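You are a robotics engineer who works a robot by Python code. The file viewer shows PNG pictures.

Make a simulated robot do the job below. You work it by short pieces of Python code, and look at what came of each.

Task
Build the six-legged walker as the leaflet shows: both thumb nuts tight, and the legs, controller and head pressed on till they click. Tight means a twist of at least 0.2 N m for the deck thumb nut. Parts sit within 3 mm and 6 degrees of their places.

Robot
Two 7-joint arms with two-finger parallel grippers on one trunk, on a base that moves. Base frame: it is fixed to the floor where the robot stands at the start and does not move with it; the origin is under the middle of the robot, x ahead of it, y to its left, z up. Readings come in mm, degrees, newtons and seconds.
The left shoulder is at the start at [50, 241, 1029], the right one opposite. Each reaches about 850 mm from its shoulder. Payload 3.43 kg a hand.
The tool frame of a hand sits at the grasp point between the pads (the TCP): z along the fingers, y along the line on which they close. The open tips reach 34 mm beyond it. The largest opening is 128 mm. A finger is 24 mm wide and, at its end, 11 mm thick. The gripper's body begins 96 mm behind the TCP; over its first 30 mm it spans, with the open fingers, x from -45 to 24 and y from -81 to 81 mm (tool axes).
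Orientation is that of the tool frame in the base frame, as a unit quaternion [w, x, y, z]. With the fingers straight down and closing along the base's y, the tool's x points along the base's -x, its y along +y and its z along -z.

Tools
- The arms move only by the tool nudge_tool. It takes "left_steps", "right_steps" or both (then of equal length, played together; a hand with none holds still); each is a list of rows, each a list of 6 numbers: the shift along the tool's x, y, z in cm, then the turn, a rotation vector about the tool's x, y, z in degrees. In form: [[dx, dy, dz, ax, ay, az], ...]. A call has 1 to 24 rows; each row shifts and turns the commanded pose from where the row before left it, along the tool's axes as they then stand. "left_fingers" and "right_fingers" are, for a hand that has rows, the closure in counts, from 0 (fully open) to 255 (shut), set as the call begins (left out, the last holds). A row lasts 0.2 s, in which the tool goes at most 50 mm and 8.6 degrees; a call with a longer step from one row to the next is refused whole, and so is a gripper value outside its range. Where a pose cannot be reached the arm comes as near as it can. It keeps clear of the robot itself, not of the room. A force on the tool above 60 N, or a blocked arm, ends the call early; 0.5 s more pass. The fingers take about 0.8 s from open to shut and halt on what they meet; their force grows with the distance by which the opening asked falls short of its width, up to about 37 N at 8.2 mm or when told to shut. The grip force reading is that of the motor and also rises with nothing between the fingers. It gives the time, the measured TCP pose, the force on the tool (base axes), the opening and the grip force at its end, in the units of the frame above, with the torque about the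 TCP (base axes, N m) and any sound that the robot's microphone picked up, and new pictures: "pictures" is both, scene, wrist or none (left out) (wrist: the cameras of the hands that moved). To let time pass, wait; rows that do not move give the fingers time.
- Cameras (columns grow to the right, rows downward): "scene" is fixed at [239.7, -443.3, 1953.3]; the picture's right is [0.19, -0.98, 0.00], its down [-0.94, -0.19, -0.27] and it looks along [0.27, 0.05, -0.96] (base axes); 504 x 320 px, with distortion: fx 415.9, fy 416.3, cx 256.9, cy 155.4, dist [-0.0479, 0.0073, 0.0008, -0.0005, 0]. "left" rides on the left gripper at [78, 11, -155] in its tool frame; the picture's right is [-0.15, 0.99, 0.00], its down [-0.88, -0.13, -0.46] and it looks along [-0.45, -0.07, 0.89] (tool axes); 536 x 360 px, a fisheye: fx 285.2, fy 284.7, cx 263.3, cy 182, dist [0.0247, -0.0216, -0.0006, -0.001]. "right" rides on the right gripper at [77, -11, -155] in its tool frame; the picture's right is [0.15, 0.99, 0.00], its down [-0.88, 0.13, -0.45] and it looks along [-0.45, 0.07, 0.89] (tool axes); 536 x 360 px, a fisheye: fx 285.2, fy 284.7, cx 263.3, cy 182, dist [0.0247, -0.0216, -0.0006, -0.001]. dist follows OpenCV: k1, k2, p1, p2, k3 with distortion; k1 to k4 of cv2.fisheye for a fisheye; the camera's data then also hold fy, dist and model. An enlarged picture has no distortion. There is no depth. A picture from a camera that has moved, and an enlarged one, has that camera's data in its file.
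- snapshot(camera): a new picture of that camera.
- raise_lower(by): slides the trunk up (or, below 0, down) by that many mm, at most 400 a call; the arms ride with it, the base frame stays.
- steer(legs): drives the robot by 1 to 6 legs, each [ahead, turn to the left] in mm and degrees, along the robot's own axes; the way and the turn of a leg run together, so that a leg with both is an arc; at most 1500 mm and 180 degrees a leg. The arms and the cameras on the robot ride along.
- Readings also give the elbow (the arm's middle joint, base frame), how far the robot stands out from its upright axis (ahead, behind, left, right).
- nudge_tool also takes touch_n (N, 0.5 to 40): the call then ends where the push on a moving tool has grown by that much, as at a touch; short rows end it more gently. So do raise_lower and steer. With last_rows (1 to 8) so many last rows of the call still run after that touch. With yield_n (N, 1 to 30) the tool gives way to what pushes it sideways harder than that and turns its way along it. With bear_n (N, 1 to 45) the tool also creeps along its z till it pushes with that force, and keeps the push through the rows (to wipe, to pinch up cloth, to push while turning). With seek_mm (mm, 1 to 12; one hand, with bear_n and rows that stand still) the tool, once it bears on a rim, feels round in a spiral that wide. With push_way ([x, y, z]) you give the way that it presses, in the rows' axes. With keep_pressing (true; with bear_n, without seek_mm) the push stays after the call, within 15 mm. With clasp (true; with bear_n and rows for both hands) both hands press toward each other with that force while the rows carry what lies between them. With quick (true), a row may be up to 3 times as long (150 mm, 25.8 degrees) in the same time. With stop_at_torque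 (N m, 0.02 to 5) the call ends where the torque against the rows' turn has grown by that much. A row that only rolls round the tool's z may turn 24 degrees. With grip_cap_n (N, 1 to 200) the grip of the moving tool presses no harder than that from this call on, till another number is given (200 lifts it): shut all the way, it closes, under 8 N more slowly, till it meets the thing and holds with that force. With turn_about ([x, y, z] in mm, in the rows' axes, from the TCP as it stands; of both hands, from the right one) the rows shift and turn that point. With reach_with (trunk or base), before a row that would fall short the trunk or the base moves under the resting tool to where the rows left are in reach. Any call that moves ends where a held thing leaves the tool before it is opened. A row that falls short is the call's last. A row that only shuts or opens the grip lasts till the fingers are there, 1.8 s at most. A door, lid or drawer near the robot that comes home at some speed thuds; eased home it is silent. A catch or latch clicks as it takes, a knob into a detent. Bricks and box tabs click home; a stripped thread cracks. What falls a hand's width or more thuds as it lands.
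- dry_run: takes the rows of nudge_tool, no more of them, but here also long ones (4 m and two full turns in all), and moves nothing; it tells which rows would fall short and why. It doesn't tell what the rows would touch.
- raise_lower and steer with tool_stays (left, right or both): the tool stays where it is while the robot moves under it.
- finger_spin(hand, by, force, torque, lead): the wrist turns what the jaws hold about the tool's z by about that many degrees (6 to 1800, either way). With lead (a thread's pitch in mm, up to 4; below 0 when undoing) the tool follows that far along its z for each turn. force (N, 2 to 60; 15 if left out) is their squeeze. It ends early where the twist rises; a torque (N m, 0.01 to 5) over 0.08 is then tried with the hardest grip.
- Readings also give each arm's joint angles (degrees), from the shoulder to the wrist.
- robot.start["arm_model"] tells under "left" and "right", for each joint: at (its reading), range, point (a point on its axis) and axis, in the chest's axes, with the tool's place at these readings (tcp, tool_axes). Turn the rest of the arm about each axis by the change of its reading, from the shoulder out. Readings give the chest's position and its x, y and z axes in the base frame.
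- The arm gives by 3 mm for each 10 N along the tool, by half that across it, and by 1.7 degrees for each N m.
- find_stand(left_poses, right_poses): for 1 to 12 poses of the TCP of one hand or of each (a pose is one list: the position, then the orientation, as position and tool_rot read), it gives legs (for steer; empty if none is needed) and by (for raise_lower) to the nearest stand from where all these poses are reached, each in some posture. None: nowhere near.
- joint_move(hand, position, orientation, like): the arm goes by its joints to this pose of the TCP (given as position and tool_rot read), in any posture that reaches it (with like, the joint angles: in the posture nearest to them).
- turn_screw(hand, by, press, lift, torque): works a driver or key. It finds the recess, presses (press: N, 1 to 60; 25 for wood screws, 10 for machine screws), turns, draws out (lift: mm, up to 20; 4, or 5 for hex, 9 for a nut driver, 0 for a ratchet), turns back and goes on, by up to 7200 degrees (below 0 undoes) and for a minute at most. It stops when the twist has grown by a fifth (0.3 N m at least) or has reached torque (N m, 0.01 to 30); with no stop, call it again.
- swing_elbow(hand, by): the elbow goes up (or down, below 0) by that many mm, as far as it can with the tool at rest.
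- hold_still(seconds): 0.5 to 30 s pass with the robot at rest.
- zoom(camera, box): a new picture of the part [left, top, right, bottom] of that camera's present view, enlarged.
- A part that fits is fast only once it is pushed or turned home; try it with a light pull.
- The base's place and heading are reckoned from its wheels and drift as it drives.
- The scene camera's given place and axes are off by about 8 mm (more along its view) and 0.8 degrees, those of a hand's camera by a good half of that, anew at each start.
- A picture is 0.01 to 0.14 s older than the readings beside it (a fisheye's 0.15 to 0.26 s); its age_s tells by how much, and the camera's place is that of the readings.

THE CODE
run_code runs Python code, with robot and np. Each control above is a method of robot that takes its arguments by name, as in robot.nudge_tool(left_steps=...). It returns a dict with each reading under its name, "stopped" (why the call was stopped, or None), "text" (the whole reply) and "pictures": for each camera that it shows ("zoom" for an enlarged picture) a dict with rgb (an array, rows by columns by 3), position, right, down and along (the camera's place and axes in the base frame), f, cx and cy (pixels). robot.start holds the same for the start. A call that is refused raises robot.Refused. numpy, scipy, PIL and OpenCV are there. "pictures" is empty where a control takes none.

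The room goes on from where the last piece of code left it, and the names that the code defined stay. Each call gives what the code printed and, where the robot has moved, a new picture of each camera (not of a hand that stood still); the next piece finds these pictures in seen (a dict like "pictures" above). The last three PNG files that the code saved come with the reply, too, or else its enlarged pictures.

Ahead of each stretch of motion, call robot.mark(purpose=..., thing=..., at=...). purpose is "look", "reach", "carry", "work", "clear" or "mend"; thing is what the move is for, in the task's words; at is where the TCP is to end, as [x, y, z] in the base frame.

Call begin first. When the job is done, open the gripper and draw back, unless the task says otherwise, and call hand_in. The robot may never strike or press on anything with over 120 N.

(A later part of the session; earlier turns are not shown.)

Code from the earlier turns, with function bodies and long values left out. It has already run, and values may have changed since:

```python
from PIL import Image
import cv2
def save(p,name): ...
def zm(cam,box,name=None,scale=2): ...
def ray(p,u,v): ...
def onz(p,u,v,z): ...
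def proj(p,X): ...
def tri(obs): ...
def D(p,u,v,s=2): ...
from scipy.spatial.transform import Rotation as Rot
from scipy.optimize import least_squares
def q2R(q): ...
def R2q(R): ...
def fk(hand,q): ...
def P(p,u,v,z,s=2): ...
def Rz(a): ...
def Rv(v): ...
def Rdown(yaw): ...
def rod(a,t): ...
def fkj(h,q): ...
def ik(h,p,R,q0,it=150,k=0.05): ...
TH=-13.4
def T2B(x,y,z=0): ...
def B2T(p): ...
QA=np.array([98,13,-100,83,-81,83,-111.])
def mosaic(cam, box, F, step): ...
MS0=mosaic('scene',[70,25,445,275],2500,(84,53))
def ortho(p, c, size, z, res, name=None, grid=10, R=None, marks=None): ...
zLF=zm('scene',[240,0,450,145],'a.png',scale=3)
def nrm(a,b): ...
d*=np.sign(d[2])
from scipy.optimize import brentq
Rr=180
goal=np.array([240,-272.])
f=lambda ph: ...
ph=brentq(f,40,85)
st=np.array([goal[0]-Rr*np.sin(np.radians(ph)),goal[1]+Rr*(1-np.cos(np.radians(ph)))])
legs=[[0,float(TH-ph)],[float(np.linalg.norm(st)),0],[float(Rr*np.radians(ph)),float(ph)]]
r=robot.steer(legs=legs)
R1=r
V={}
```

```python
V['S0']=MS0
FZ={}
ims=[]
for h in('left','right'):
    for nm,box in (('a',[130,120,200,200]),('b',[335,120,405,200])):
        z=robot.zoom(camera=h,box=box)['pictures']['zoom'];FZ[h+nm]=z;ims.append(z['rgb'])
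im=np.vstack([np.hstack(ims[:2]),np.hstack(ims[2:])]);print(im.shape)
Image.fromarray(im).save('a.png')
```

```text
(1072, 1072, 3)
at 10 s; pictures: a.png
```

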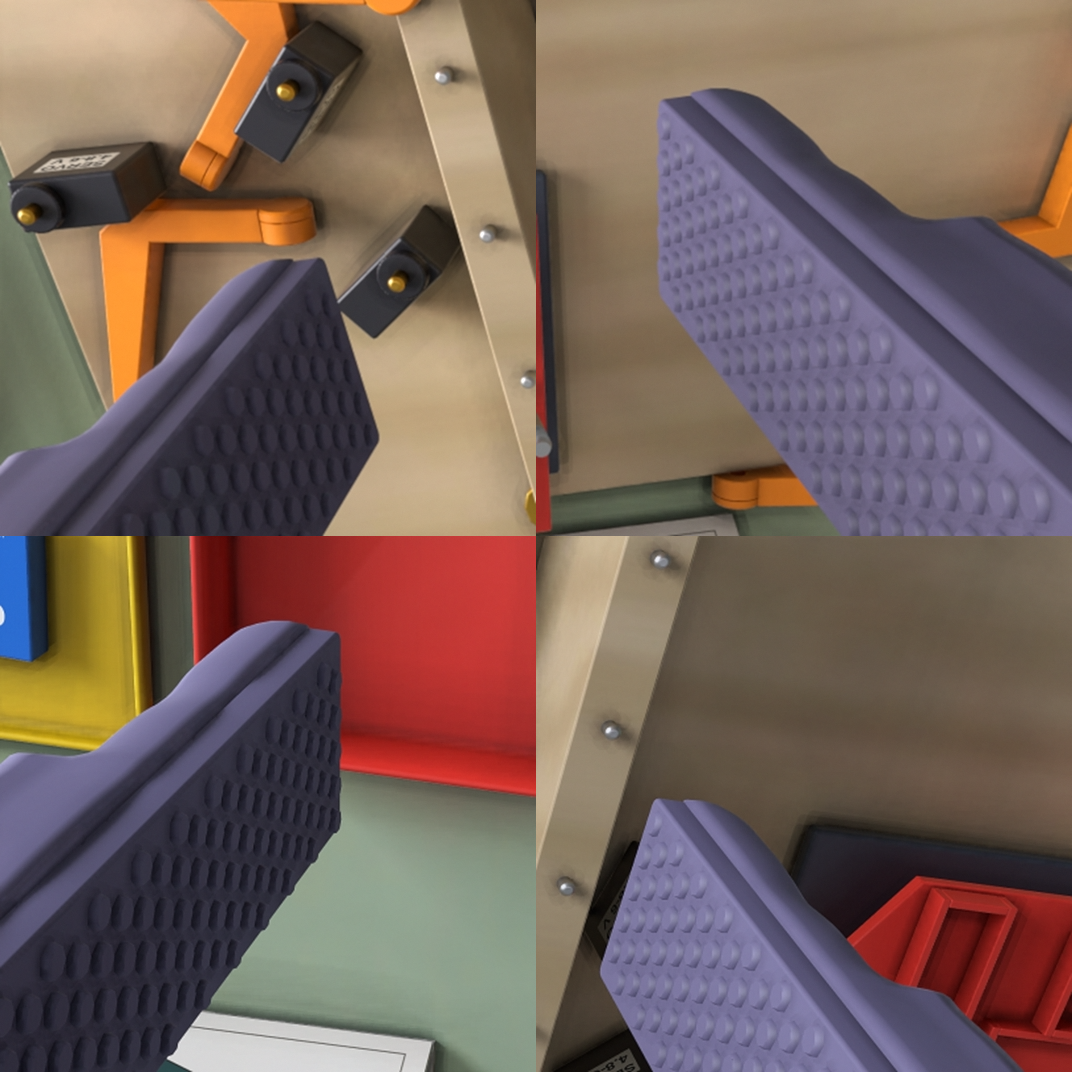

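```python
def camR(p): 
    R=np.array([p['right'],p['down'],p['along']]).T
    U,_,Vt=np.linalg.svd(R);return U@Vt
# nominal mounts
MOUNT={}
for h in('left','right'):
    Rs=[];ts=[]
    for rr in (robot.start,R1):
        p=(rr['pictures'][h] if h in rr['pictures'] else V[h[0].upper()+'1'])
        Rt=q2R(rr[h+'_tool_rot']);Rs.append(Rt.T@camR(p));ts.append(Rt.T@(np.array(p['position'])-np.array(rr[h+'_position'])))
    MOUNT[h]=(Rot.from_matrix(np.array(Rs)).mean().as_matrix(),np.mean(ts,0));print(h,ts,np.degrees(Rot.from_matrix(Rs[0].T@Rs[1]).magnitude()))
def camray(p,u,v):
    o,d=ray(p,u,v);return np.array([p['right'],p['down'],p['along']])@d
VIEWS={}  # name -> dict(cam,R,t)
OBS=[]    # (view,point,ray in camera axes,sigma rad)
def addview(name,cam,p): VIEWS[name]=dict(cam=cam,R=camR(p),t=np.array(p['position'],float))
def addobs(view,pt,p,u,v,sig):
    global OBS
    OBS=[o for o in OBS if not(o[0]==view and o[1]==pt)]
    d=camray(p,u,v);OBS.append((view,pt,d/np.linalg.norm(d),sig))
def o2src(p,u,v,c=(660,-230),size=(440,940),z=865,res=1.7):
    w=int(size[1]*res);h=int(size[0]*res)
    return proj(p,Rz(TH)@np.array([c[0]+(h/2-v)/res,c[1]+(w/2-u)/res,z]))[0]
picks={'S0':dict(s1=(44,196),dhF=(233,601),dhR=(420,573),dpin=(156,611),nut1=(514,616),nut2=(1279,196),studR=(754,182),studF=(959,181),s2=(1140,122),s3=(1150,247),s4=(1327,371),s5=(1358,498),s6=(1537,448),p1=(1249,109),p2=(1249,205),p3=(1250,300),p4=(1250,397),p5=(1251,492),p6=(1251,588),bNL=(53,674),bFL=(54,120),bFR=(1559,119),bNR=(1560,672),hub6=(1264,548),lfL=(616,83),lfR=(1301,90),dc1=(443,523),dc2=(456,617),chNL=(747,331),chNR=(1010,331)),
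'L1':dict(s1=(47,149),dhF=(258,563),dhR=(442,538),dpin=(181,573),nut1=(532,582),studR=(768,127),studF=(988,130),s2=(1169,85),s3=(1178,214),s4=(1357,346),s5=(1386,477),s6=(1571,428),p1=(1297,61),p2=(1296,163),p3=(1294,266),p4=(1292,368),p5=(1290,470),p6=(1289,572),bNL=(85,632),bFL=(85,83),bNR=(1565,650),hub6=(1304,530),lfL=(641,55),dc1=(467,488),dc2=(476,582),chNL=(762,298),chNR=(1032,300)),
'R1':dict(s1=(31,149),dhF=(283,561),dhR=(467,537),dpin=(196,570),nut1=(549,581),nut2=(1315,176),studR=(682,131),s2=(1152,90),s4=(1338,350),s5=(1366,481),s6=(1550,432),p1=(1229,66),p2=(1228,168),p3=(1227,270),p4=(1225,372),p5=(1224,474),p6=(1222,576),bNL=(117,629),bFL=(126,86),bNR=(1593,652),hub6=(1228,534),lfR=(1353,75),dc1=(498,487),dc2=(508,581),chNL=(743,297),chNR=(1015,303))}
for vn,cam in (('S0','scene'),('L1','left'),('R1','right')):
    addview(vn,cam,V[vn])
    for k,(u,v) in picks[vn].items(): addobs(vn,k,V[vn],*o2src(V[vn],u,v),0.0007 if cam=='scene' else 0.0012)
FOBS=[] # hand, sx, sy, gap, ray
for h,k,sy,pp,pm in (('left','a',-1,(323,259),(379,439)),('left','b',1,(124,99),(124,293)),('right','a',-1,(340,96),(339,289)),('right','b',1,(119,264),(65,436))):
    for sx,uv in((1,pp),(-1,pm)):
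        d=camray(FZ[h+k],*uv);FOBS.append((h,sx,sy,127.8,d/np.linalg.norm(d)))
CAL={c:np.zeros(6) for c in('scene','left','right')};PTS={};VN={};FING=np.array([12,34,0.]);PRI=[]
def rv(v): return Rot.from_rotvec(np.radians(v)).as_matrix()
def ba(verbose=True):
    global FING
    pn=sorted({o[1] for o in OBS if sum(1 for q in OBS if q[1]==o[1])>1});vn=[v for v in VIEWS if VIEWS[v]['cam']!='scene']
    ob=[o for o in OBS if o[1] in pn]
    for k in pn:
        if k not in PTS:
            A=np.zeros((3,3));b=np.zeros(3)
            for o in ob:
                if o[1]==k:
                    d=VIEWS[o[0]]['R']@o[2];M=np.eye(3)-np.outer(d,d);A+=M;b+=M@VIEWS[o[0]]['t']
            PTS[k]=np.linalg.solve(A,b)
    cams=['scene','left','right'];allv=list(VIEWS)
    x0=np.r_[np.concatenate([CAL[c] for c in cams]),FING,np.concatenate([VN.get(v,np.zeros(6)) for v in vn]),np.concatenate([PTS[k] for k in pn])]
    iv=np.array([allv.index(o[0]) for o in ob]);ip=np.array([pn.index(o[1]) for o in ob]);dd=np.array([o[2] for o in ob]);sg=np.array([o[3] for o in ob])
    def res(x,split=False):
        cal={c:x[6*i:6*i+6] for i,c in enumerate(cams)};fg=x[18:21];vv=x[21:21+6*len(vn)].reshape(-1,6);X=x[21+6*len(vn):].reshape(-1,3)
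        Rc={c:rv(cal[c][3:]) for c in cams};RR=[];tt=[];Rn=rv(vv[:,3:])
        for v in allv:
            w=VIEWS[v];c=w['cam'];R=w['R']@Rc[c];t=w['t']+w['R']@cal[c][:3]
            if c!='scene':
                j=vn.index(v);tcp=w['t']-w['R']@MOUNT[c][0].T@MOUNT[c][1]
                R=Rn[j]@R;t=tcp+Rn[j]@(t-tcp)+vv[j,:3]
            RR.append(R);tt.append(t)
        RR=np.array(RR);tt=np.array(tt)
        c=np.einsum('nij,ni->nj',RR[iv],X[ip]-tt[iv]);dist=np.linalg.norm(c,axis=1);e=(c/dist[:,None]-dd)
        out=[(e/sg[:,None]).ravel()];fe=[]
        for h,sx,sy,gap,d in FOBS:
            Xt=np.array([sx*fg[0],sy*(gap/2+fg[2]),fg[1]]);Rm,tm=MOUNT[h]
            c2=(Rm@Rc[h]).T@(Xt-tm-Rm@cal[h][:3]);fe.append((c2/np.linalg.norm(c2)-d)/0.0015)
        out+=fe
        out+=[cal['scene']/np.array([20,20,20,2,2,2]),cal['left']/np.array([3,3,4,.4,.4,.4]),cal['right']/np.array([3,3,4,.4,.4,.4]),(fg-[12,34,0])/[1,.7,.7],(vv/np.array([.4,.4,.4,.08,.08,.08])).ravel()]
        Pd={k:X[i] for i,k in enumerate(pn)}
        out.append(np.array([f(Pd) for f in PRI]))
        if split: return e*dist[:,None],np.array(fe)
        return np.concatenate(out)
    s=least_squares(res,x0,loss='soft_l1',f_scale=2,x_scale='jac');x=s.x
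    for i,c in enumerate(cams): CAL[c]=x[6*i:6*i+6]
    FING=x[18:21]
    for j,v in enumerate(vn): VN[v]=x[21+6*j:27+6*j]
    for i,k in enumerate(pn): PTS[k]=x[21+6*len(vn)+3*i:24+6*len(vn)+3*i]
    if verbose:
        sd=np.sqrt(np.diag(np.linalg.inv(s.jac.T@s.jac)))
        for i,c in enumerate(cams): print(c,CAL[c],'+-',sd[6*i:6*i+6])
        print('finger',FING,'cost',s.cost)
        for v in vn: print(v,VN[v])
        e,fe=res(x,True);n=np.linalg.norm(e,axis=1);print('rms mm',np.sqrt((n**2).mean()),[(ob[i][0],ob[i][1],round(n[i],1)) for i in np.argsort(-n)[:6]],'finger res',np.linalg.norm(fe,axis=1))
ba()
for k in PTS: print(k,B2T(PTS[k]))
```

```text
left [array([  77.48,   11.85, -154.92]), array([  79.21,   11.04, -153.84])] 0.12267999231815016
right [array([  78.2,  -10.6, -157.6]), array([  78.26,  -11.38, -159.3 ])] 0.11568710901378852
scene [-1.94  0.28 -2.52  0.6   0.82  0.57] +- [4.86 6.01 3.87 0.36 0.3  0.12]
left [ 0.84  1.8   3.88  0.29  0.14 -0.01] +- [0.92 1.   2.07 0.27 0.23 0.11]
right [ 0.35 -1.35  3.31 -0.27  0.16 -0.22] +- [0.84 1.08 2.1  0.29 0.21 0.11]
finger [11.63 33.83  0.74] cost 8.621027655507039
L1 [ 0.05 -0.01 -0.03  0.    0.01  0.01]
R1 [-0.05  0.01  0.02  0.   -0.01  0.  ]
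rms mm 0.3143191088337837 [('R1', 'chNL', np.float64(0.8)), ('L1', 'dpin', np.float64(0.8)), ('L1', 'chNL', np.float64(0.7)), ('S0', 'hub6', np.float64(0.7)), ('R1', 'bFL', np.float64(0.7)), ('L1', 'dc2', np.float64(0.6))] finger res [0.33 0.31 0.19 0.15 0.44 0.24 0.49 0.44]
bFL [848.81 217.78 831.99]
bNL [510.65 221.02 830.27]
bNR [ 500.56 -696.65  829.67]
chNL [ 698.19 -209.92  880.54]
chNR [ 697.26 -363.6   878.24]
dc1 [599.72 -16.94 831.52]
dc2 [541.69 -23.95 832.44]
dhF [552.47 108.45 837.43]
dhR [567.91  -4.61 837.48]
dpin [545.62 151.29 844.37]
hub6 [ 557.69 -503.62  927.12]
lfL [ 871.11 -122.99  824.77]
lfR [ 862.58 -544.4   824.37]
nut1 [540.04 -63.09 844.85]
nut2 [ 787.69 -526.68  846.38]
p1 [ 806.32 -500.42  921.46]
p2 [ 752.44 -499.97  921.13]
p3 [ 698.78 -499.57  920.24]
p4 [ 644.6  -498.78  920.02]
p5 [ 590.9  -498.35  919.14]
p6 [ 536.73 -497.72  919.5 ]
s1 [781.92 197.98 880.9 ]
s2 [ 819.38 -441.44  878.75]
s3 [ 744.03 -445.93  882.86]
s4 [ 670.98 -548.85  879.01]
s5 [ 596.06 -565.47  879.82]
s6 [ 624.04 -670.3   880.53]
studF [ 761.58 -337.07  936.09]
studR [ 763.28 -223.47  934.76]
at 10 s; pictures: none, as the robot has not moved
```

```python
PRI[:]=[(lambda P,a=a,b=b:(P[a][2]-P[b][2])/0.4) for a,b in (('bNL','bNR'),('bNL','bFL'),('p1','p6'),('studF','studR'),('s1','s6'),('s2','s5'),('s2','s4'),('s2','s1'),('nut1','nut2'),('lfL','lfR'))]
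ba()
def cal(p,cam,vn=None):
    q=dict(p);R=camR(p);t=np.array(p['position'],float);c=CAL[cam]
    R2=R@rv(c[3:]);t2=t+R@c[:3]
    if vn in VN:
        tcp=t-R@MOUNT[cam][0].T@MOUNT[cam][1];Rn=rv(VN[vn][3:]);R2=Rn@R2;t2=tcp+Rn@(t2-tcp)+VN[vn][:3]
    q.update(position=t2,right=R2[:,0],down=R2[:,1],along=R2[:,2]);return q
def CV(n): return cal(V[n],VIEWS[n]['cam'],n)
e=PTS['bNL']-PTS['bNR'];TH=float(np.degrees(np.arctan2(e[1],e[0]))-90);print('TH',TH)
for k in PTS: print(k,B2T(PTS[k]))
a=ortho(CV('S0'),(770,140),(110,170),853,4.5,None);b=ortho(CV('L1'),(770,140),(110,170),853,4.5,None)
Image.fromarray(np.hstack([a,b])).save('a.png')
a=ortho(CV('S0'),(770,-285),(170,210),886,3.6,None);b=ortho(CV('L1'),(770,-285),(170,210),886,3.6,None)
Image.fromarray(np.hstack([a,b])).save('b.png')
```

```text
scene [-0.16  0.65 -3.39  0.6   0.7   0.57] +- [4.43 5.51 3.64 0.33 0.27 0.12]
left [ 0.72  2.09  3.93  0.38  0.17 -0.01] +- [0.78 0.85 2.07 0.22 0.2  0.11]
right [ 0.39 -1.03  3.34 -0.18  0.15 -0.22] +- [0.54 0.86 2.1  0.22 0.13 0.1 ]
finger [11.63 33.85  0.74] cost 9.383590849248266
L1 [ 0.05 -0.01 -0.04  0.01  0.02  0.01]
R1 [-0.04  0.01  0.03  0.   -0.01  0.  ]
rms mm 0.3314800046449879 [('L1', 'dpin', np.float64(0.8)), ('R1', 'chNL', np.float64(0.8)), ('S0', 'hub6', np.float64(0.8)), ('L1', 'chNL', np.float64(0.7)), ('L1', 'bFL', np.float64(0.7)), ('R1', 'bFL', np.float64(0.7))] finger res [0.32 0.26 0.19 0.15 0.45 0.24 0.49 0.43]
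TH -14.02702318536349
bFL [847.31 230.02 828.91]
bNL [507.58 228.48 828.9 ]
bNR [ 507.58 -691.17  828.89]
chNL [ 700.24 -201.7   879.37]
chNR [ 700.94 -355.65  877.18]
dc1 [599.49  -9.24 830.11]
dc2 [541.4  -16.97 831.2 ]
dhF [550.78 116.06 835.94]
dhR [567.48   2.74 836.16]
dpin [543.45 158.99 842.85]
hub6 [ 562.76 -497.39  926.51]
lfL [ 873.02 -112.28  822.29]
lfR [ 868.77 -534.74  822.29]
nut1 [540.14 -56.43 844.07]
nut2 [ 793.71 -517.8   844.08]
p1 [ 812.09 -491.44  919.53]
p2 [ 757.72 -491.59  920.08]
p3 [ 703.97 -491.78  919.3 ]
p4 [ 649.71 -491.58  919.2 ]
p5 [ 595.94 -491.75  918.44]
p6 [ 541.63 -491.71  919.48]
s1 [780.24 209.01 878.48]
s2 [ 823.6  -432.26  878.43]
s3 [ 748.67 -437.54  881.77]
s4 [ 676.52 -541.35  878.41]
s5 [ 601.91 -558.89  878.46]
s6 [ 631.25 -663.69  878.52]
studF [ 765.78 -328.4   933.71]
studR [ 765.6  -214.63  933.71]
at 10 s; pictures: a.png, b.png
```

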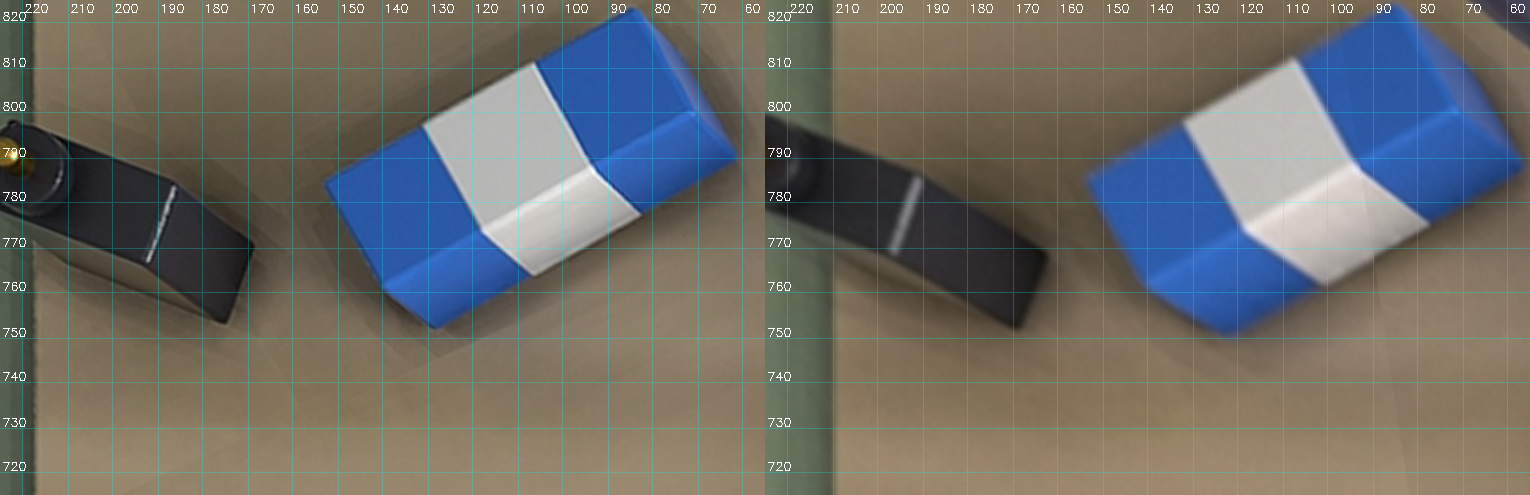

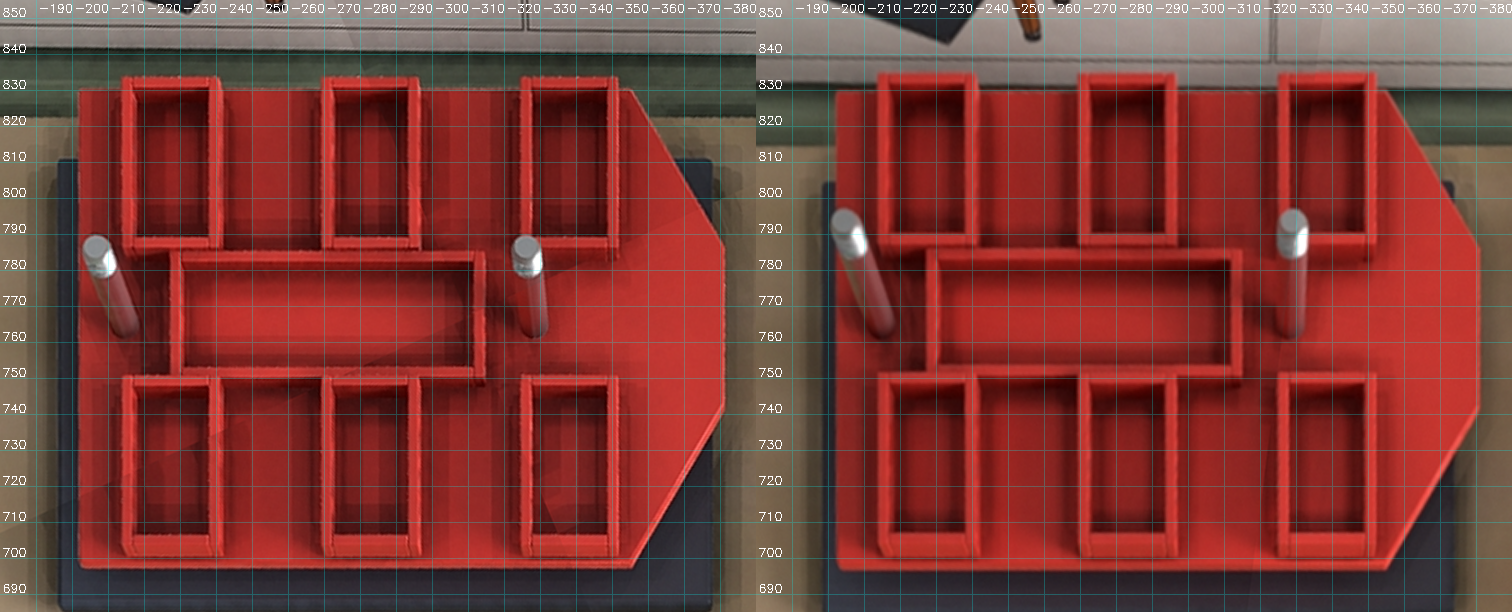

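```python
ST=dict(R1)
def upd(r):
    global ST
    ST={**ST,**{k:v for k,v in r.items() if k!='pictures'}};return r
RT=lambda:Rz(TH)
def pose(h):  # table frame
    return B2T(ST[h+'_position']),RT().T@q2R(ST[h+'_tool_rot'])
def campose(h,p=None):
    if p is None: p=robot.snapshot(camera=h)['pictures'][h]
    R=camR(p)@MOUNT[h][0].T;return B2T(np.array(p['position'])-R@MOUNT[h][1]),RT().T@R
def yawof(R): return float(np.degrees(np.arctan2(-R[0,1],R[1,1])))
def tilt(R): return R[:2,2]*57.3
def cnt(gap): return int(round(np.clip(255*(1-gap/128),0,255)))
def dense(p0,R0,wps,blend=40):
    Ps=[np.array(p0,float)]+[np.array(w[0],float) for w in wps];Rs=[R0]+[w[1] for w in wps]
    PP=[];QQ=[]
    seg=[]
    for i in range(len(Ps)-1):
        w=Rot.from_matrix(Rs[i+1]@Rs[i].T).as_rotvec();L=max(np.linalg.norm(Ps[i+1]-Ps[i]),np.degrees(np.linalg.norm(w))*2,1e-6);seg.append((w,L))
    def at(i,t): return Ps[i]+t*(Ps[i+1]-Ps[i]),Rot.from_rotvec(seg[i][0]*t).as_matrix()@Rs[i]
    def mix(a,b,t): return a[0]+t*(b[0]-a[0]),Rot.from_rotvec(Rot.from_matrix(b[1]@a[1].T).as_rotvec()*t).as_matrix()@a[1]
    n=len(seg);bl=[0]+[min(wps[i][2] if len(wps[i])>2 else blend,seg[i][1]*.5,seg[i+1][1]*.5) for i in range(n-1)]+[0]
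    out=[]
    for i in range(n):
        t0=bl[i]/seg[i][1];t1=1-bl[i+1]/seg[i][1]
        out+=[at(i,t) for t in np.linspace(t0,t1,40)]
        if i<n-1 and bl[i+1]>0:
            a=at(i,t1);b=at(i,1);c=at(i+1,bl[i+1]/seg[i+1][1])
            out+=[mix(mix(a,b,t),mix(b,c,t),t) for t in np.linspace(0,1,20)[1:-1]]
    return out
def plan(p0,R0,wps,v=45,w=8,blend=40,N=None,ease=True):
    d=dense(p0,R0,wps,blend)
    c=np.r_[0,np.cumsum([max(np.linalg.norm(d[i+1][0]-d[i][0])/v,np.degrees(Rot.from_matrix(d[i+1][1]@d[i][1].T).magnitude())/w,1e-9) for i in range(len(d)-1)])]
    def prof(n):
        k=np.arange(n)+.5;return np.minimum(1,np.minimum((k+.5)/2,(n-k+.15)/2.2)) if ease else np.ones(n)
    n=1
    while prof(n).sum()<c[-1]: n+=1
    if N: n=max(n,N)
    s=np.cumsum(prof(n));s*=c[-1]/s[-1];out=[]
    for x in s:
        i=min(max(np.searchsorted(c,x)-1,0),len(d)-2);t=np.clip((x-c[i])/(c[i+1]-c[i]),0,1)
        out.append((d[i][0]+t*(d[i+1][0]-d[i][0]),Rot.from_rotvec(Rot.from_matrix(d[i+1][1]@d[i][1].T).as_rotvec()*t).as_matrix()@d[i][1]))
    return out
def torows(p,R,poses):
    rows=[]
    for p2,R2 in poses:
        rows.append([float(x) for x in np.r_[R.T@(p2-p)/10,np.degrees(Rot.from_matrix(R.T@R2).as_rotvec())]]);p,R=p2,R2
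    return rows
def show(r,hs):
    snd=[l for l in r['text'].split('\n') if l.split(':')[0] not in KNOWN and not l.startswith('at ')]
    for h in hs:
        p,R=pose(h);print(h,'p',p,'yaw %.2f'%yawof(R),'tilt',tilt(R),'F',B2T(ST[h+'_ft_force']),'T',B2T(ST[h+'_wrist_torque']),'gap',ST[h+'_finger_gap'],'grip',ST[h+'_gripper_force'],'q',np.round(ST[h+'_joint angles']))
    print('  t',r.get('clock'),'stopped',r.get('stopped'),snd)
KNOWN=set(robot.start.keys())
def go(left=None,right=None,lf=None,rf=None,v=45,w=8,blend=40,dry=False,check=True,ease=True,start=None,**kw):
    W={h:x for h,x in(('left',left),('right',right)) if x is not None}
    S={h:(start[h] if start and h in start else pose(h)) for h in W}
    N=max(len(plan(*S[h],W[h],v,w,blend,ease=ease)) for h in W)
    rows={h:torows(*S[h],plan(*S[h],W[h],v,w,blend,N,ease)) for h in W}
    nc=-(-N//24);k=-(-N//nc)
    if dry or check:
        rr={h+'_steps':rows[h] if N<=24 else torows(*S[h],plan(*S[h],W[h],v*N/20,w*N/20,blend,ease=False)) for h in W}
        if len({len(x) for x in rr.values()})>1:
            m=max(len(x) for x in rr.values());rr={a:x+[[0]*6]*(m-len(x)) for a,x in rr.items()}
        t=robot.dry_run(**rr)['text']
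        if dry: print(N,'rows;',t);return
        if 'short' in t.lower() and 'no row' not in t.lower(): print('DRY:',t);raise RuntimeError('would fall short')
    for i in range(nc):
        a={h+'_steps':rows[h][i*k:(i+1)*k] for h in W}
        if lf is not None and 'left' in W: a['left_fingers']=cnt(lf)
        if rf is not None and 'right' in W: a['right_fingers']=cnt(rf)
        r=upd(robot.nudge_tool(**a,**kw))
        if r['stopped']: break
    show(r,W);return r
def mark(purpose,thing,p): robot.mark(purpose=purpose,thing=thing,at=[float(x) for x in RT()@np.array(p,float)])
ZB=829.
tgt=(np.array([788,111,ZB+34+70]),Rdown(119.5))
print(pose('left')[0],pose('right')[0])
go(left=[((700,0,1130),Rdown(80),120),tgt],lf=52,dry=True)
```

```text
[ 542.28 -333.4  1314.2 ] [ 566.36 -663.3  1275.5 ]
17 rows; every row is in reach
at 10 s; pictures: scene
```

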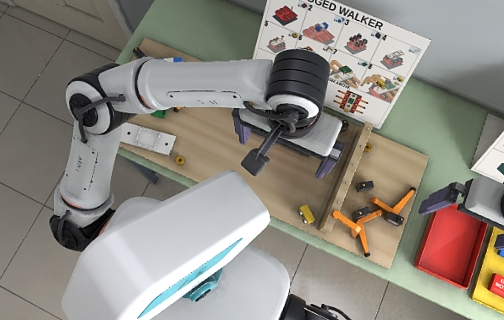

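```python
import inspect
_go=go
def go(left=None,right=None,check=True,dry=False,**kw):
    if check and not dry:
        import io,contextlib
        b=io.StringIO()
        with contextlib.redirect_stdout(b): _go(left,right,dry=True,**{k:v for k,v in kw.items() if k in('v','w','blend','ease','start')})
        if 'every row is in reach' not in b.getvalue(): print(b.getvalue());raise RuntimeError('would fall short')
    return _go(left,right,check=False,dry=dry,**kw)
mark('reach','battery',tgt[0])
go(left=[((700,0,1130),Rdown(80),120),tgt],lf=52)
def jm(h,p,R,like):
    r=upd(robot.joint_move(hand=h,position=[float(x) for x in RT()@np.array(p,float)],orientation=R2q(RT()@R),like=[float(x) for x in like]));show(r,[h]);return r
def ikT(h,p,R,q0=QA):
    C=np.array(ST['chest axes']).T
    return ik(h,C.T@(RT()@np.array(p,float)-np.array(ST['chest position'])),C.T@RT()@R,q0,300,0.2)
pt=np.array([722,-283,880+34+95.])
q,n,_=ikT('right',pt,Rdown(0));print(q,n)
mark('reach','chassis',pt)
jm('right',pt,Rdown(0),q)
for h in('left','right'):
    p,R=campose(h);print(h,p,yawof(R),tilt(R))
```

```text
left p [789.28 111.63 933.6 ] yaw 119.55 tilt [0.05 0.11] F [-0.73 -0.39  0.4 ] T [ 0.04 -0.02 -0.03] gap 51.9 grip 0.1 q [ 112.   48. -125.   73.  -71.   77.  -42.]
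  t 14.1 stopped None ["left joints allow a turn about the tool's z of: [130.0, -220.0]"]
[ 107.86    9.77  -99.     78.44  -71.58   87.99 -113.62] 1.1239583400274345e-13
right p [ 721.74 -283.52 1009.2 ] yaw 0.02 tilt [ 0.03 -0.23] F [-0.49  0.29  0.1 ] T [ 0.   -0.01  0.  ] gap 127.7 grip 0.0 q [ 106.   10.  -97.   78.  -74.   90. -113.]
  t 20.3 stopped None []
left [786.87 111.36 935.03] 119.56323381795009 [0.1  0.13]
right [ 724.1  -282.97 1007.25] 0.006623008874567442 [ 0.1  -0.14]
at 20 s; pictures: scene, right, left
```

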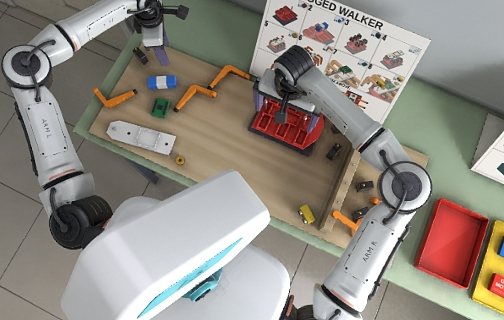

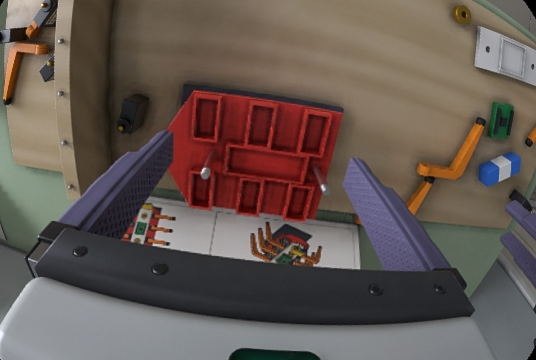

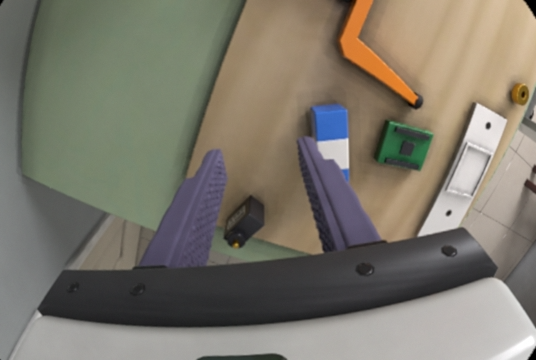

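```python
V['S1']=mosaic('scene',[70,25,445,275],2500,(84,53));addview('S1','scene',V['S1'])
_=ortho(CV('S1'),(680,-230),(440,960),835,1.6,'a.png',grid=50)
_=ortho(CV('S0'),(680,-230),(440,960),835,1.6,'b.png',grid=50)
for i in range(3):
    s=robot.snapshot(camera='left');print(s.keys() if i==0 else '',s['pictures']['left']['position'],s['pictures']['left']['along'],s.get('left_position'))
```

```text
dict_keys(['stopped', 'text', 'taken', 'pictures']) [ 800.  -161.5 1089.3] [-0.06  0.45 -0.89] None
 [ 800.  -161.5 1089.3] [-0.06  0.45 -0.89] None
 [ 800.  -161.5 1089.3] [-0.06  0.45 -0.89] None
at 20 s; pictures: a.png, b.png
```

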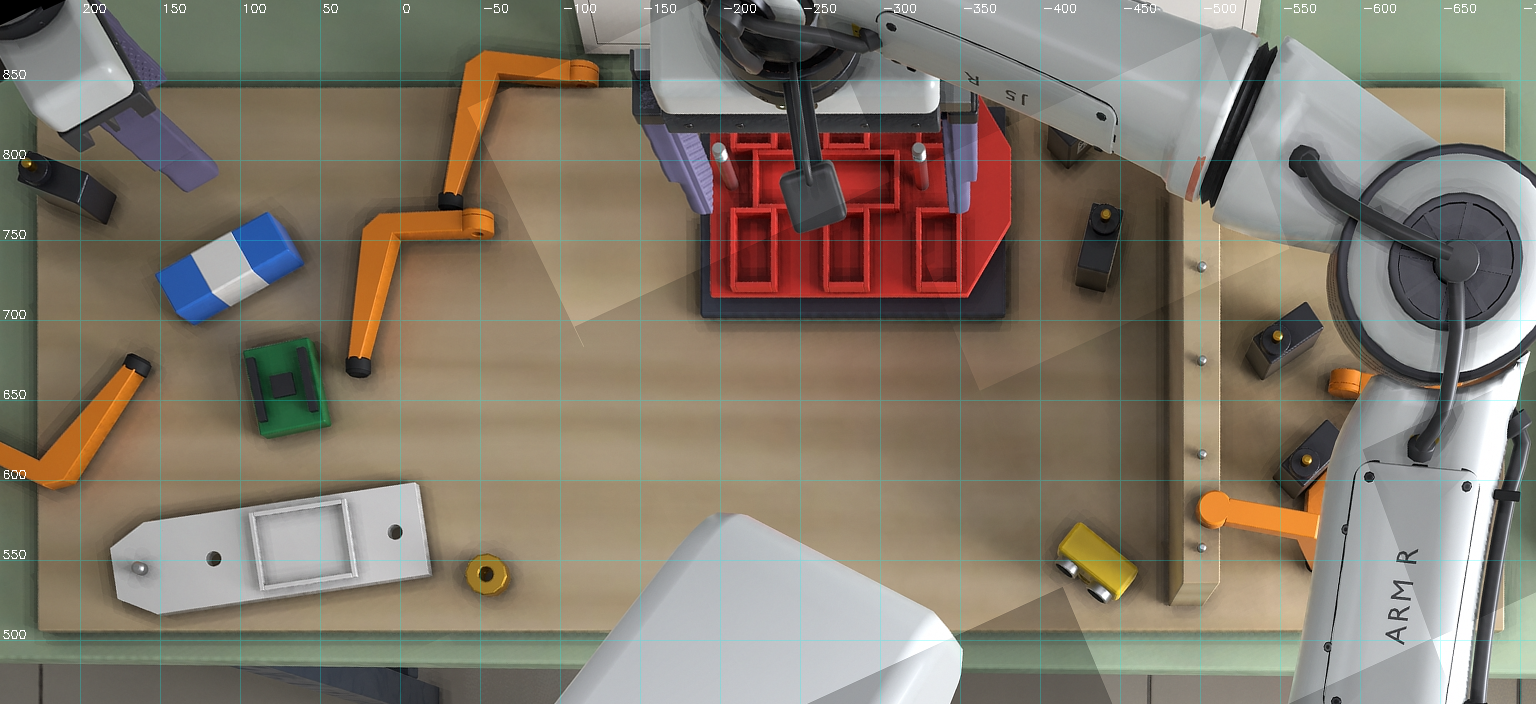

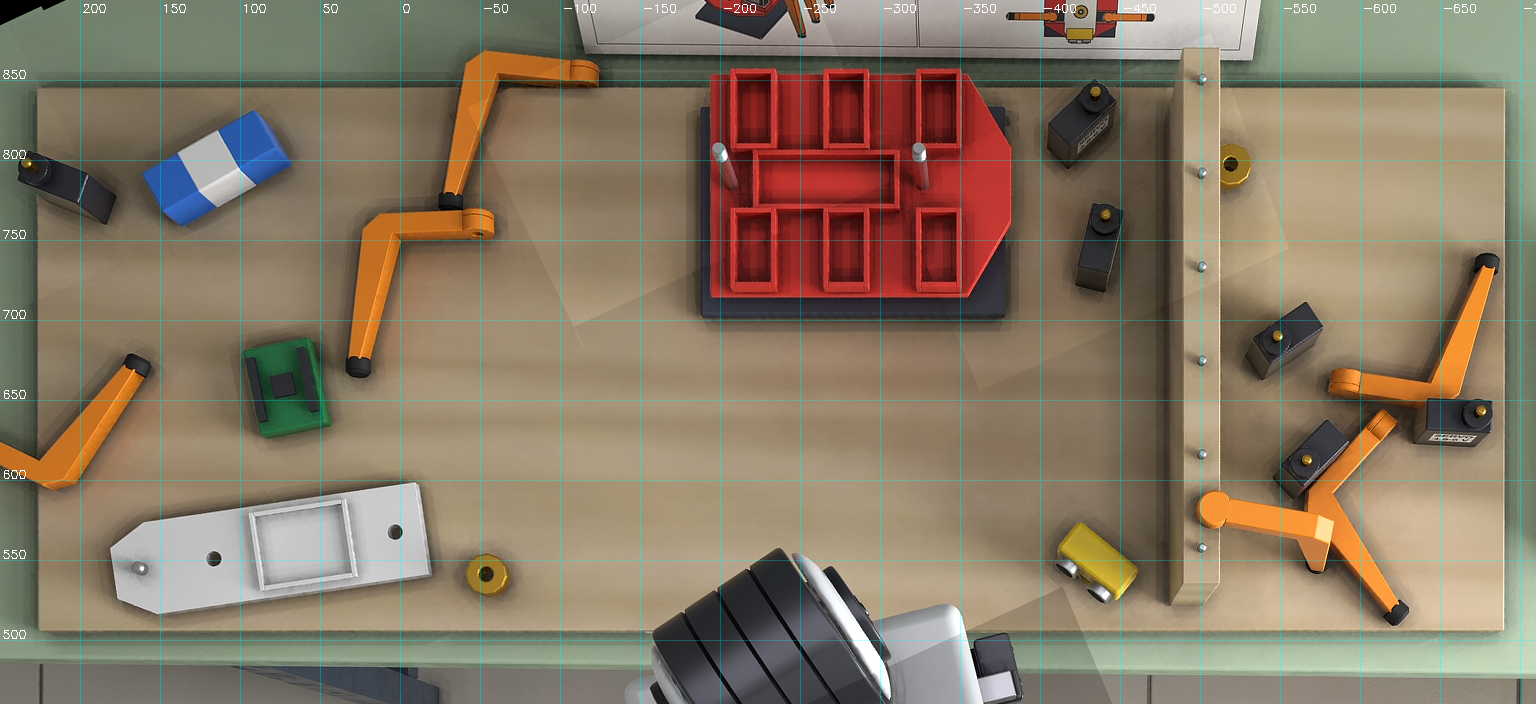

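```python
def look(cam,X,rad,raw=None):
    if raw is None: raw=robot.snapshot(camera=cam)['pictures'][cam]
    c=cal(raw,cam);Xb=RT()@np.array(X,float);uv=proj(c,Xb)[0];dist=np.linalg.norm(Xb-c['position'])
    rp=max(rad/dist*raw['f'],8);Hh,W=raw['rgb'].shape[:2]
    box=[max(0,uv[0]-rp),max(0,uv[1]-rp),min(W,uv[0]+rp),min(Hh,uv[1]+rp)]
    if box[2]-box[0]<8 or box[3]-box[1]<8: return None
    return robot.zoom(camera=cam,box=[float(b) for b in box])['pictures']['zoom']
def facing(p,cam,X,rad,T,vn=None):
    # virtual camera looking straight at X
    c=cal(p,cam,vn);Xb=RT()@np.array(X,float);a=Xb-c['position'];dist=np.linalg.norm(a);a/=dist
    rr=np.cross(c['down'],a);rr/=np.linalg.norm(rr);dn=np.cross(a,rr);F=T/2/(rad/dist)
    Rv_=np.array([rr,dn,a]).T;K=np.array([[F,0,T/2],[0,F,T/2],[0,0,1]]);K0=np.array([[p['f'],0,p['cx']],[0,p['f'],p['cy']],[0,0,1]])
    Hm=K0@camR(c).T@Rv_@np.linalg.inv(K)
    im=cv2.warpPerspective(p['rgb'],Hm,(T,T),flags=cv2.INTER_CUBIC|cv2.WARP_INVERSE_MAP)
    return im,Hm,dict(position=c['position'],right=rr,down=dn,along=a,f=F,cx=T/2,cy=T/2,rgb=im)
SH={}
def gam(im,g): return (255*(im/255.)**g).astype(np.uint8)
def sheet(vn,cam,names,fn,rad=12,T=250,cols=6,g=0.8):
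    raw=robot.snapshot(camera=cam)['pictures'][cam];addview(vn,cam,raw);V[vn]=raw;tiles=[];SH[vn]=[]
    for k in names:
        X=B2T(PTS[k]);z=look(cam,X,max(rad*1.3,25),raw)
        if z is None: continue
        im,Hm,_=facing(z,cam,X,rad,T);im=gam(im,g)
        for d in(-1,1):
            cv2.line(im,(T//2+d*40,T//2),(T//2+d*70,T//2),(0,255,0),1);cv2.line(im,(T//2,T//2+d*40),(T//2,T//2+d*70),(0,255,0),1)
        cv2.putText(im,k,(4,16),0,.55,(0,255,255),2);tiles.append(im);SH[vn].append((k,z,Hm,T,cols,np.linalg.norm(PTS[k]-raw['position'])))
    while len(tiles)%cols: tiles.append(np.zeros((T,T,3),np.uint8))
    Image.fromarray(np.vstack([np.hstack(tiles[i:i+cols]) for i in range(0,len(tiles),cols)])).save(fn)
def pick(vn,mm=0.25,**pk):
    for i,(k,z,Hm,T,cols,dist) in enumerate(SH[vn]):
        if k in pk:
            u,v=pk[k];x=Hm@np.array([u-(i%cols)*T,v-(i//cols)*T,1]);addobs(vn,k,z,x[0]/x[2],x[1]/x[2],np.hypot(mm/dist,0.0004))
sheet('L2','left',['s1','dhF','dhR','dpin','nut1','bFL','bNL','dc1','dc2'],'a.png')
sheet('R2','right',['studR','studF','s3','p2','p3','p4','p5','s4','s5','chNL','chNR','nut1','dhR','dhF','dc1','dc2','lfL'],'b.png')
```

```text
at 20 s; pictures: a.png, b.png
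```

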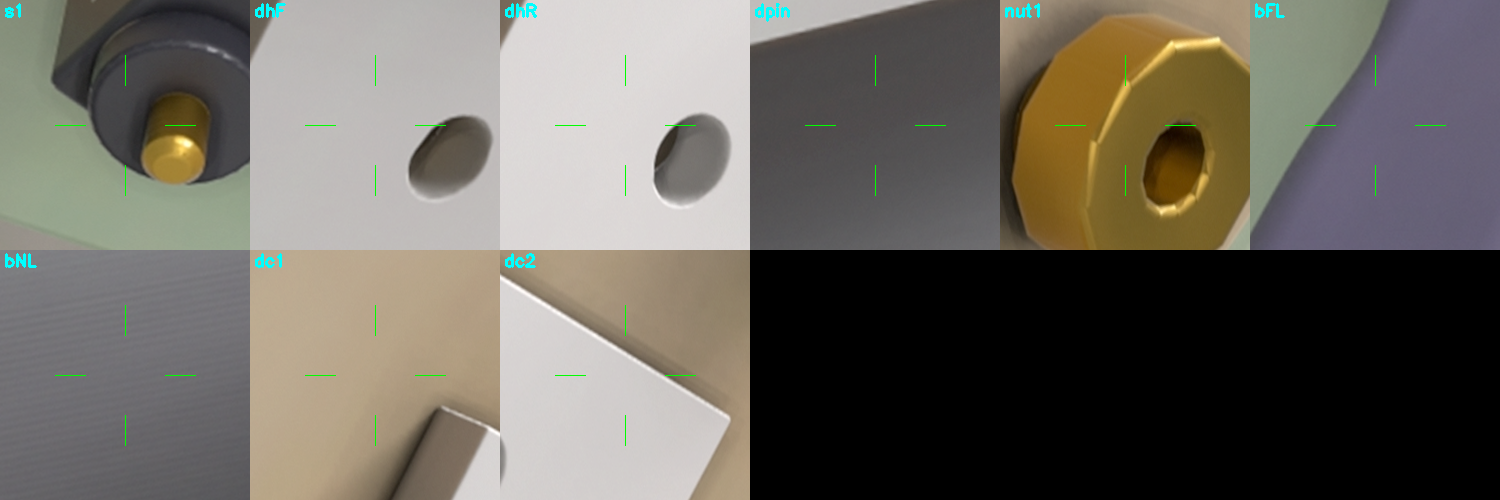

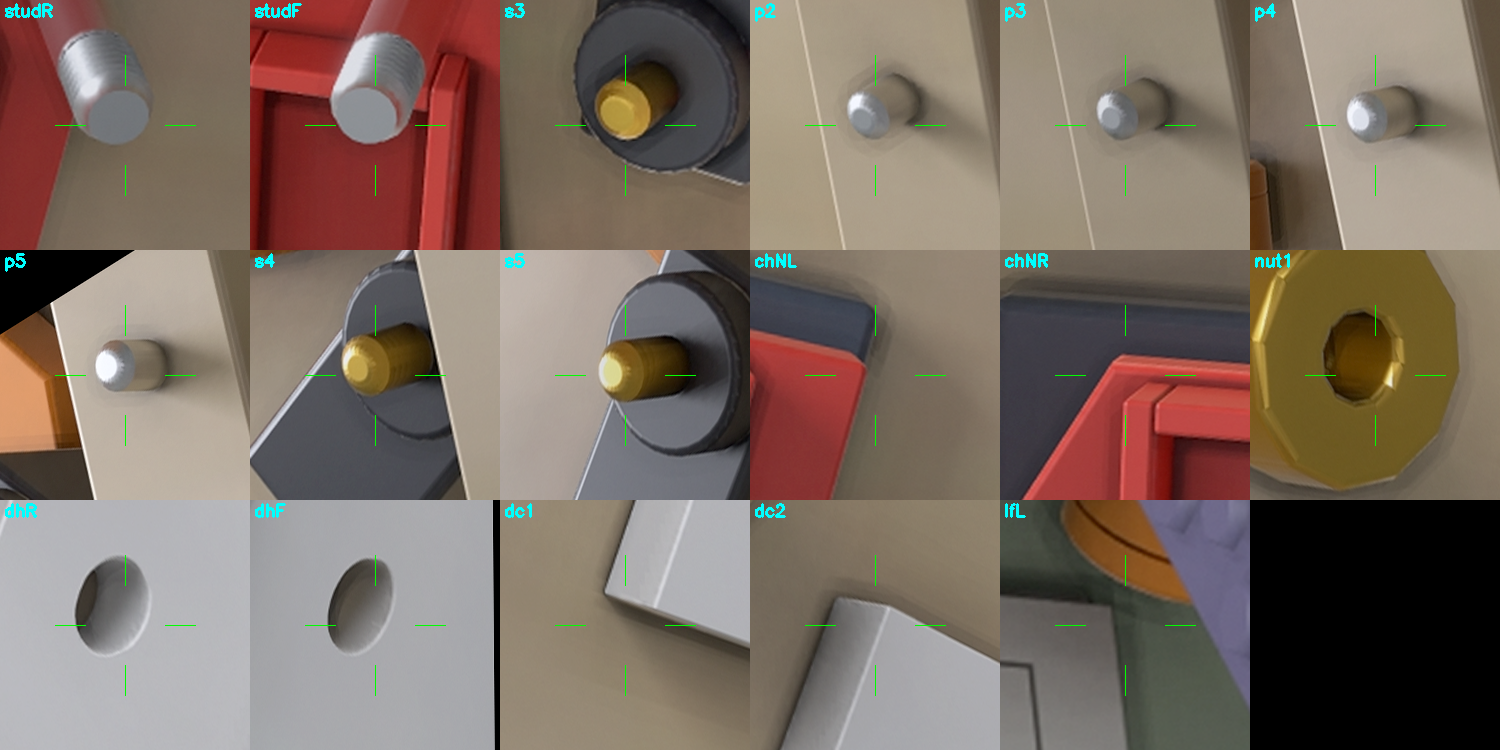

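```python
pick('L2',s1=(173,164),dhF=(450,158),dhR=(692,160),nut1=(1178,168))
pick('R2',studR=(117,115),studF=(367,114),s3=(619,112),p2=(864,120),p3=(1113,119),p4=(1361,120),p5=(109,367),s4=(357,368),s5=(611,371),chNL=(865,366),chNR=(1116,366),nut1=(1365,357),dhR=(114,606),dhF=(361,606),lfL=(1111,603))
OBS[:]=[o for o in OBS if o[1] not in('dc1','dc2')]
def sheet_old(vn,names,fn,rad=12,T=160,cols=9,g=0.8):
    cam=VIEWS[vn]['cam'];tiles=[];SH[vn]=[];z=V[vn]
    for k in names:
        im,Hm,_=facing(z,cam,B2T(PTS[k]),rad,T,vn);im=gam(im,g)
        for d in(-1,1):
            cv2.line(im,(T//2+d*40,T//2),(T//2+d*70,T//2),(0,255,0),1);cv2.line(im,(T//2,T//2+d*40),(T//2,T//2+d*70),(0,255,0),1)
        cv2.putText(im,k,(4,16),0,.55,(0,255,255),2);tiles.append(im);SH[vn].append((k,z,Hm,T,cols,np.linalg.norm(PTS[k]-z['position'])))
    while len(tiles)%cols: tiles.append(np.zeros((T,T,3),np.uint8))
    Image.fromarray(np.vstack([np.hstack(tiles[i:i+cols]) for i in range(0,len(tiles),cols)])).save(fn)
for vn,fn in(('S0','a.png'),('L1','b.png'),('R1','c.png')):
    sheet_old(vn,[o[1] for o in OBS if o[0]==vn and o[1] in PTS],fn,rad=9)
```

```text
at 20 s; pictures: a.png, b.png, c.png
```

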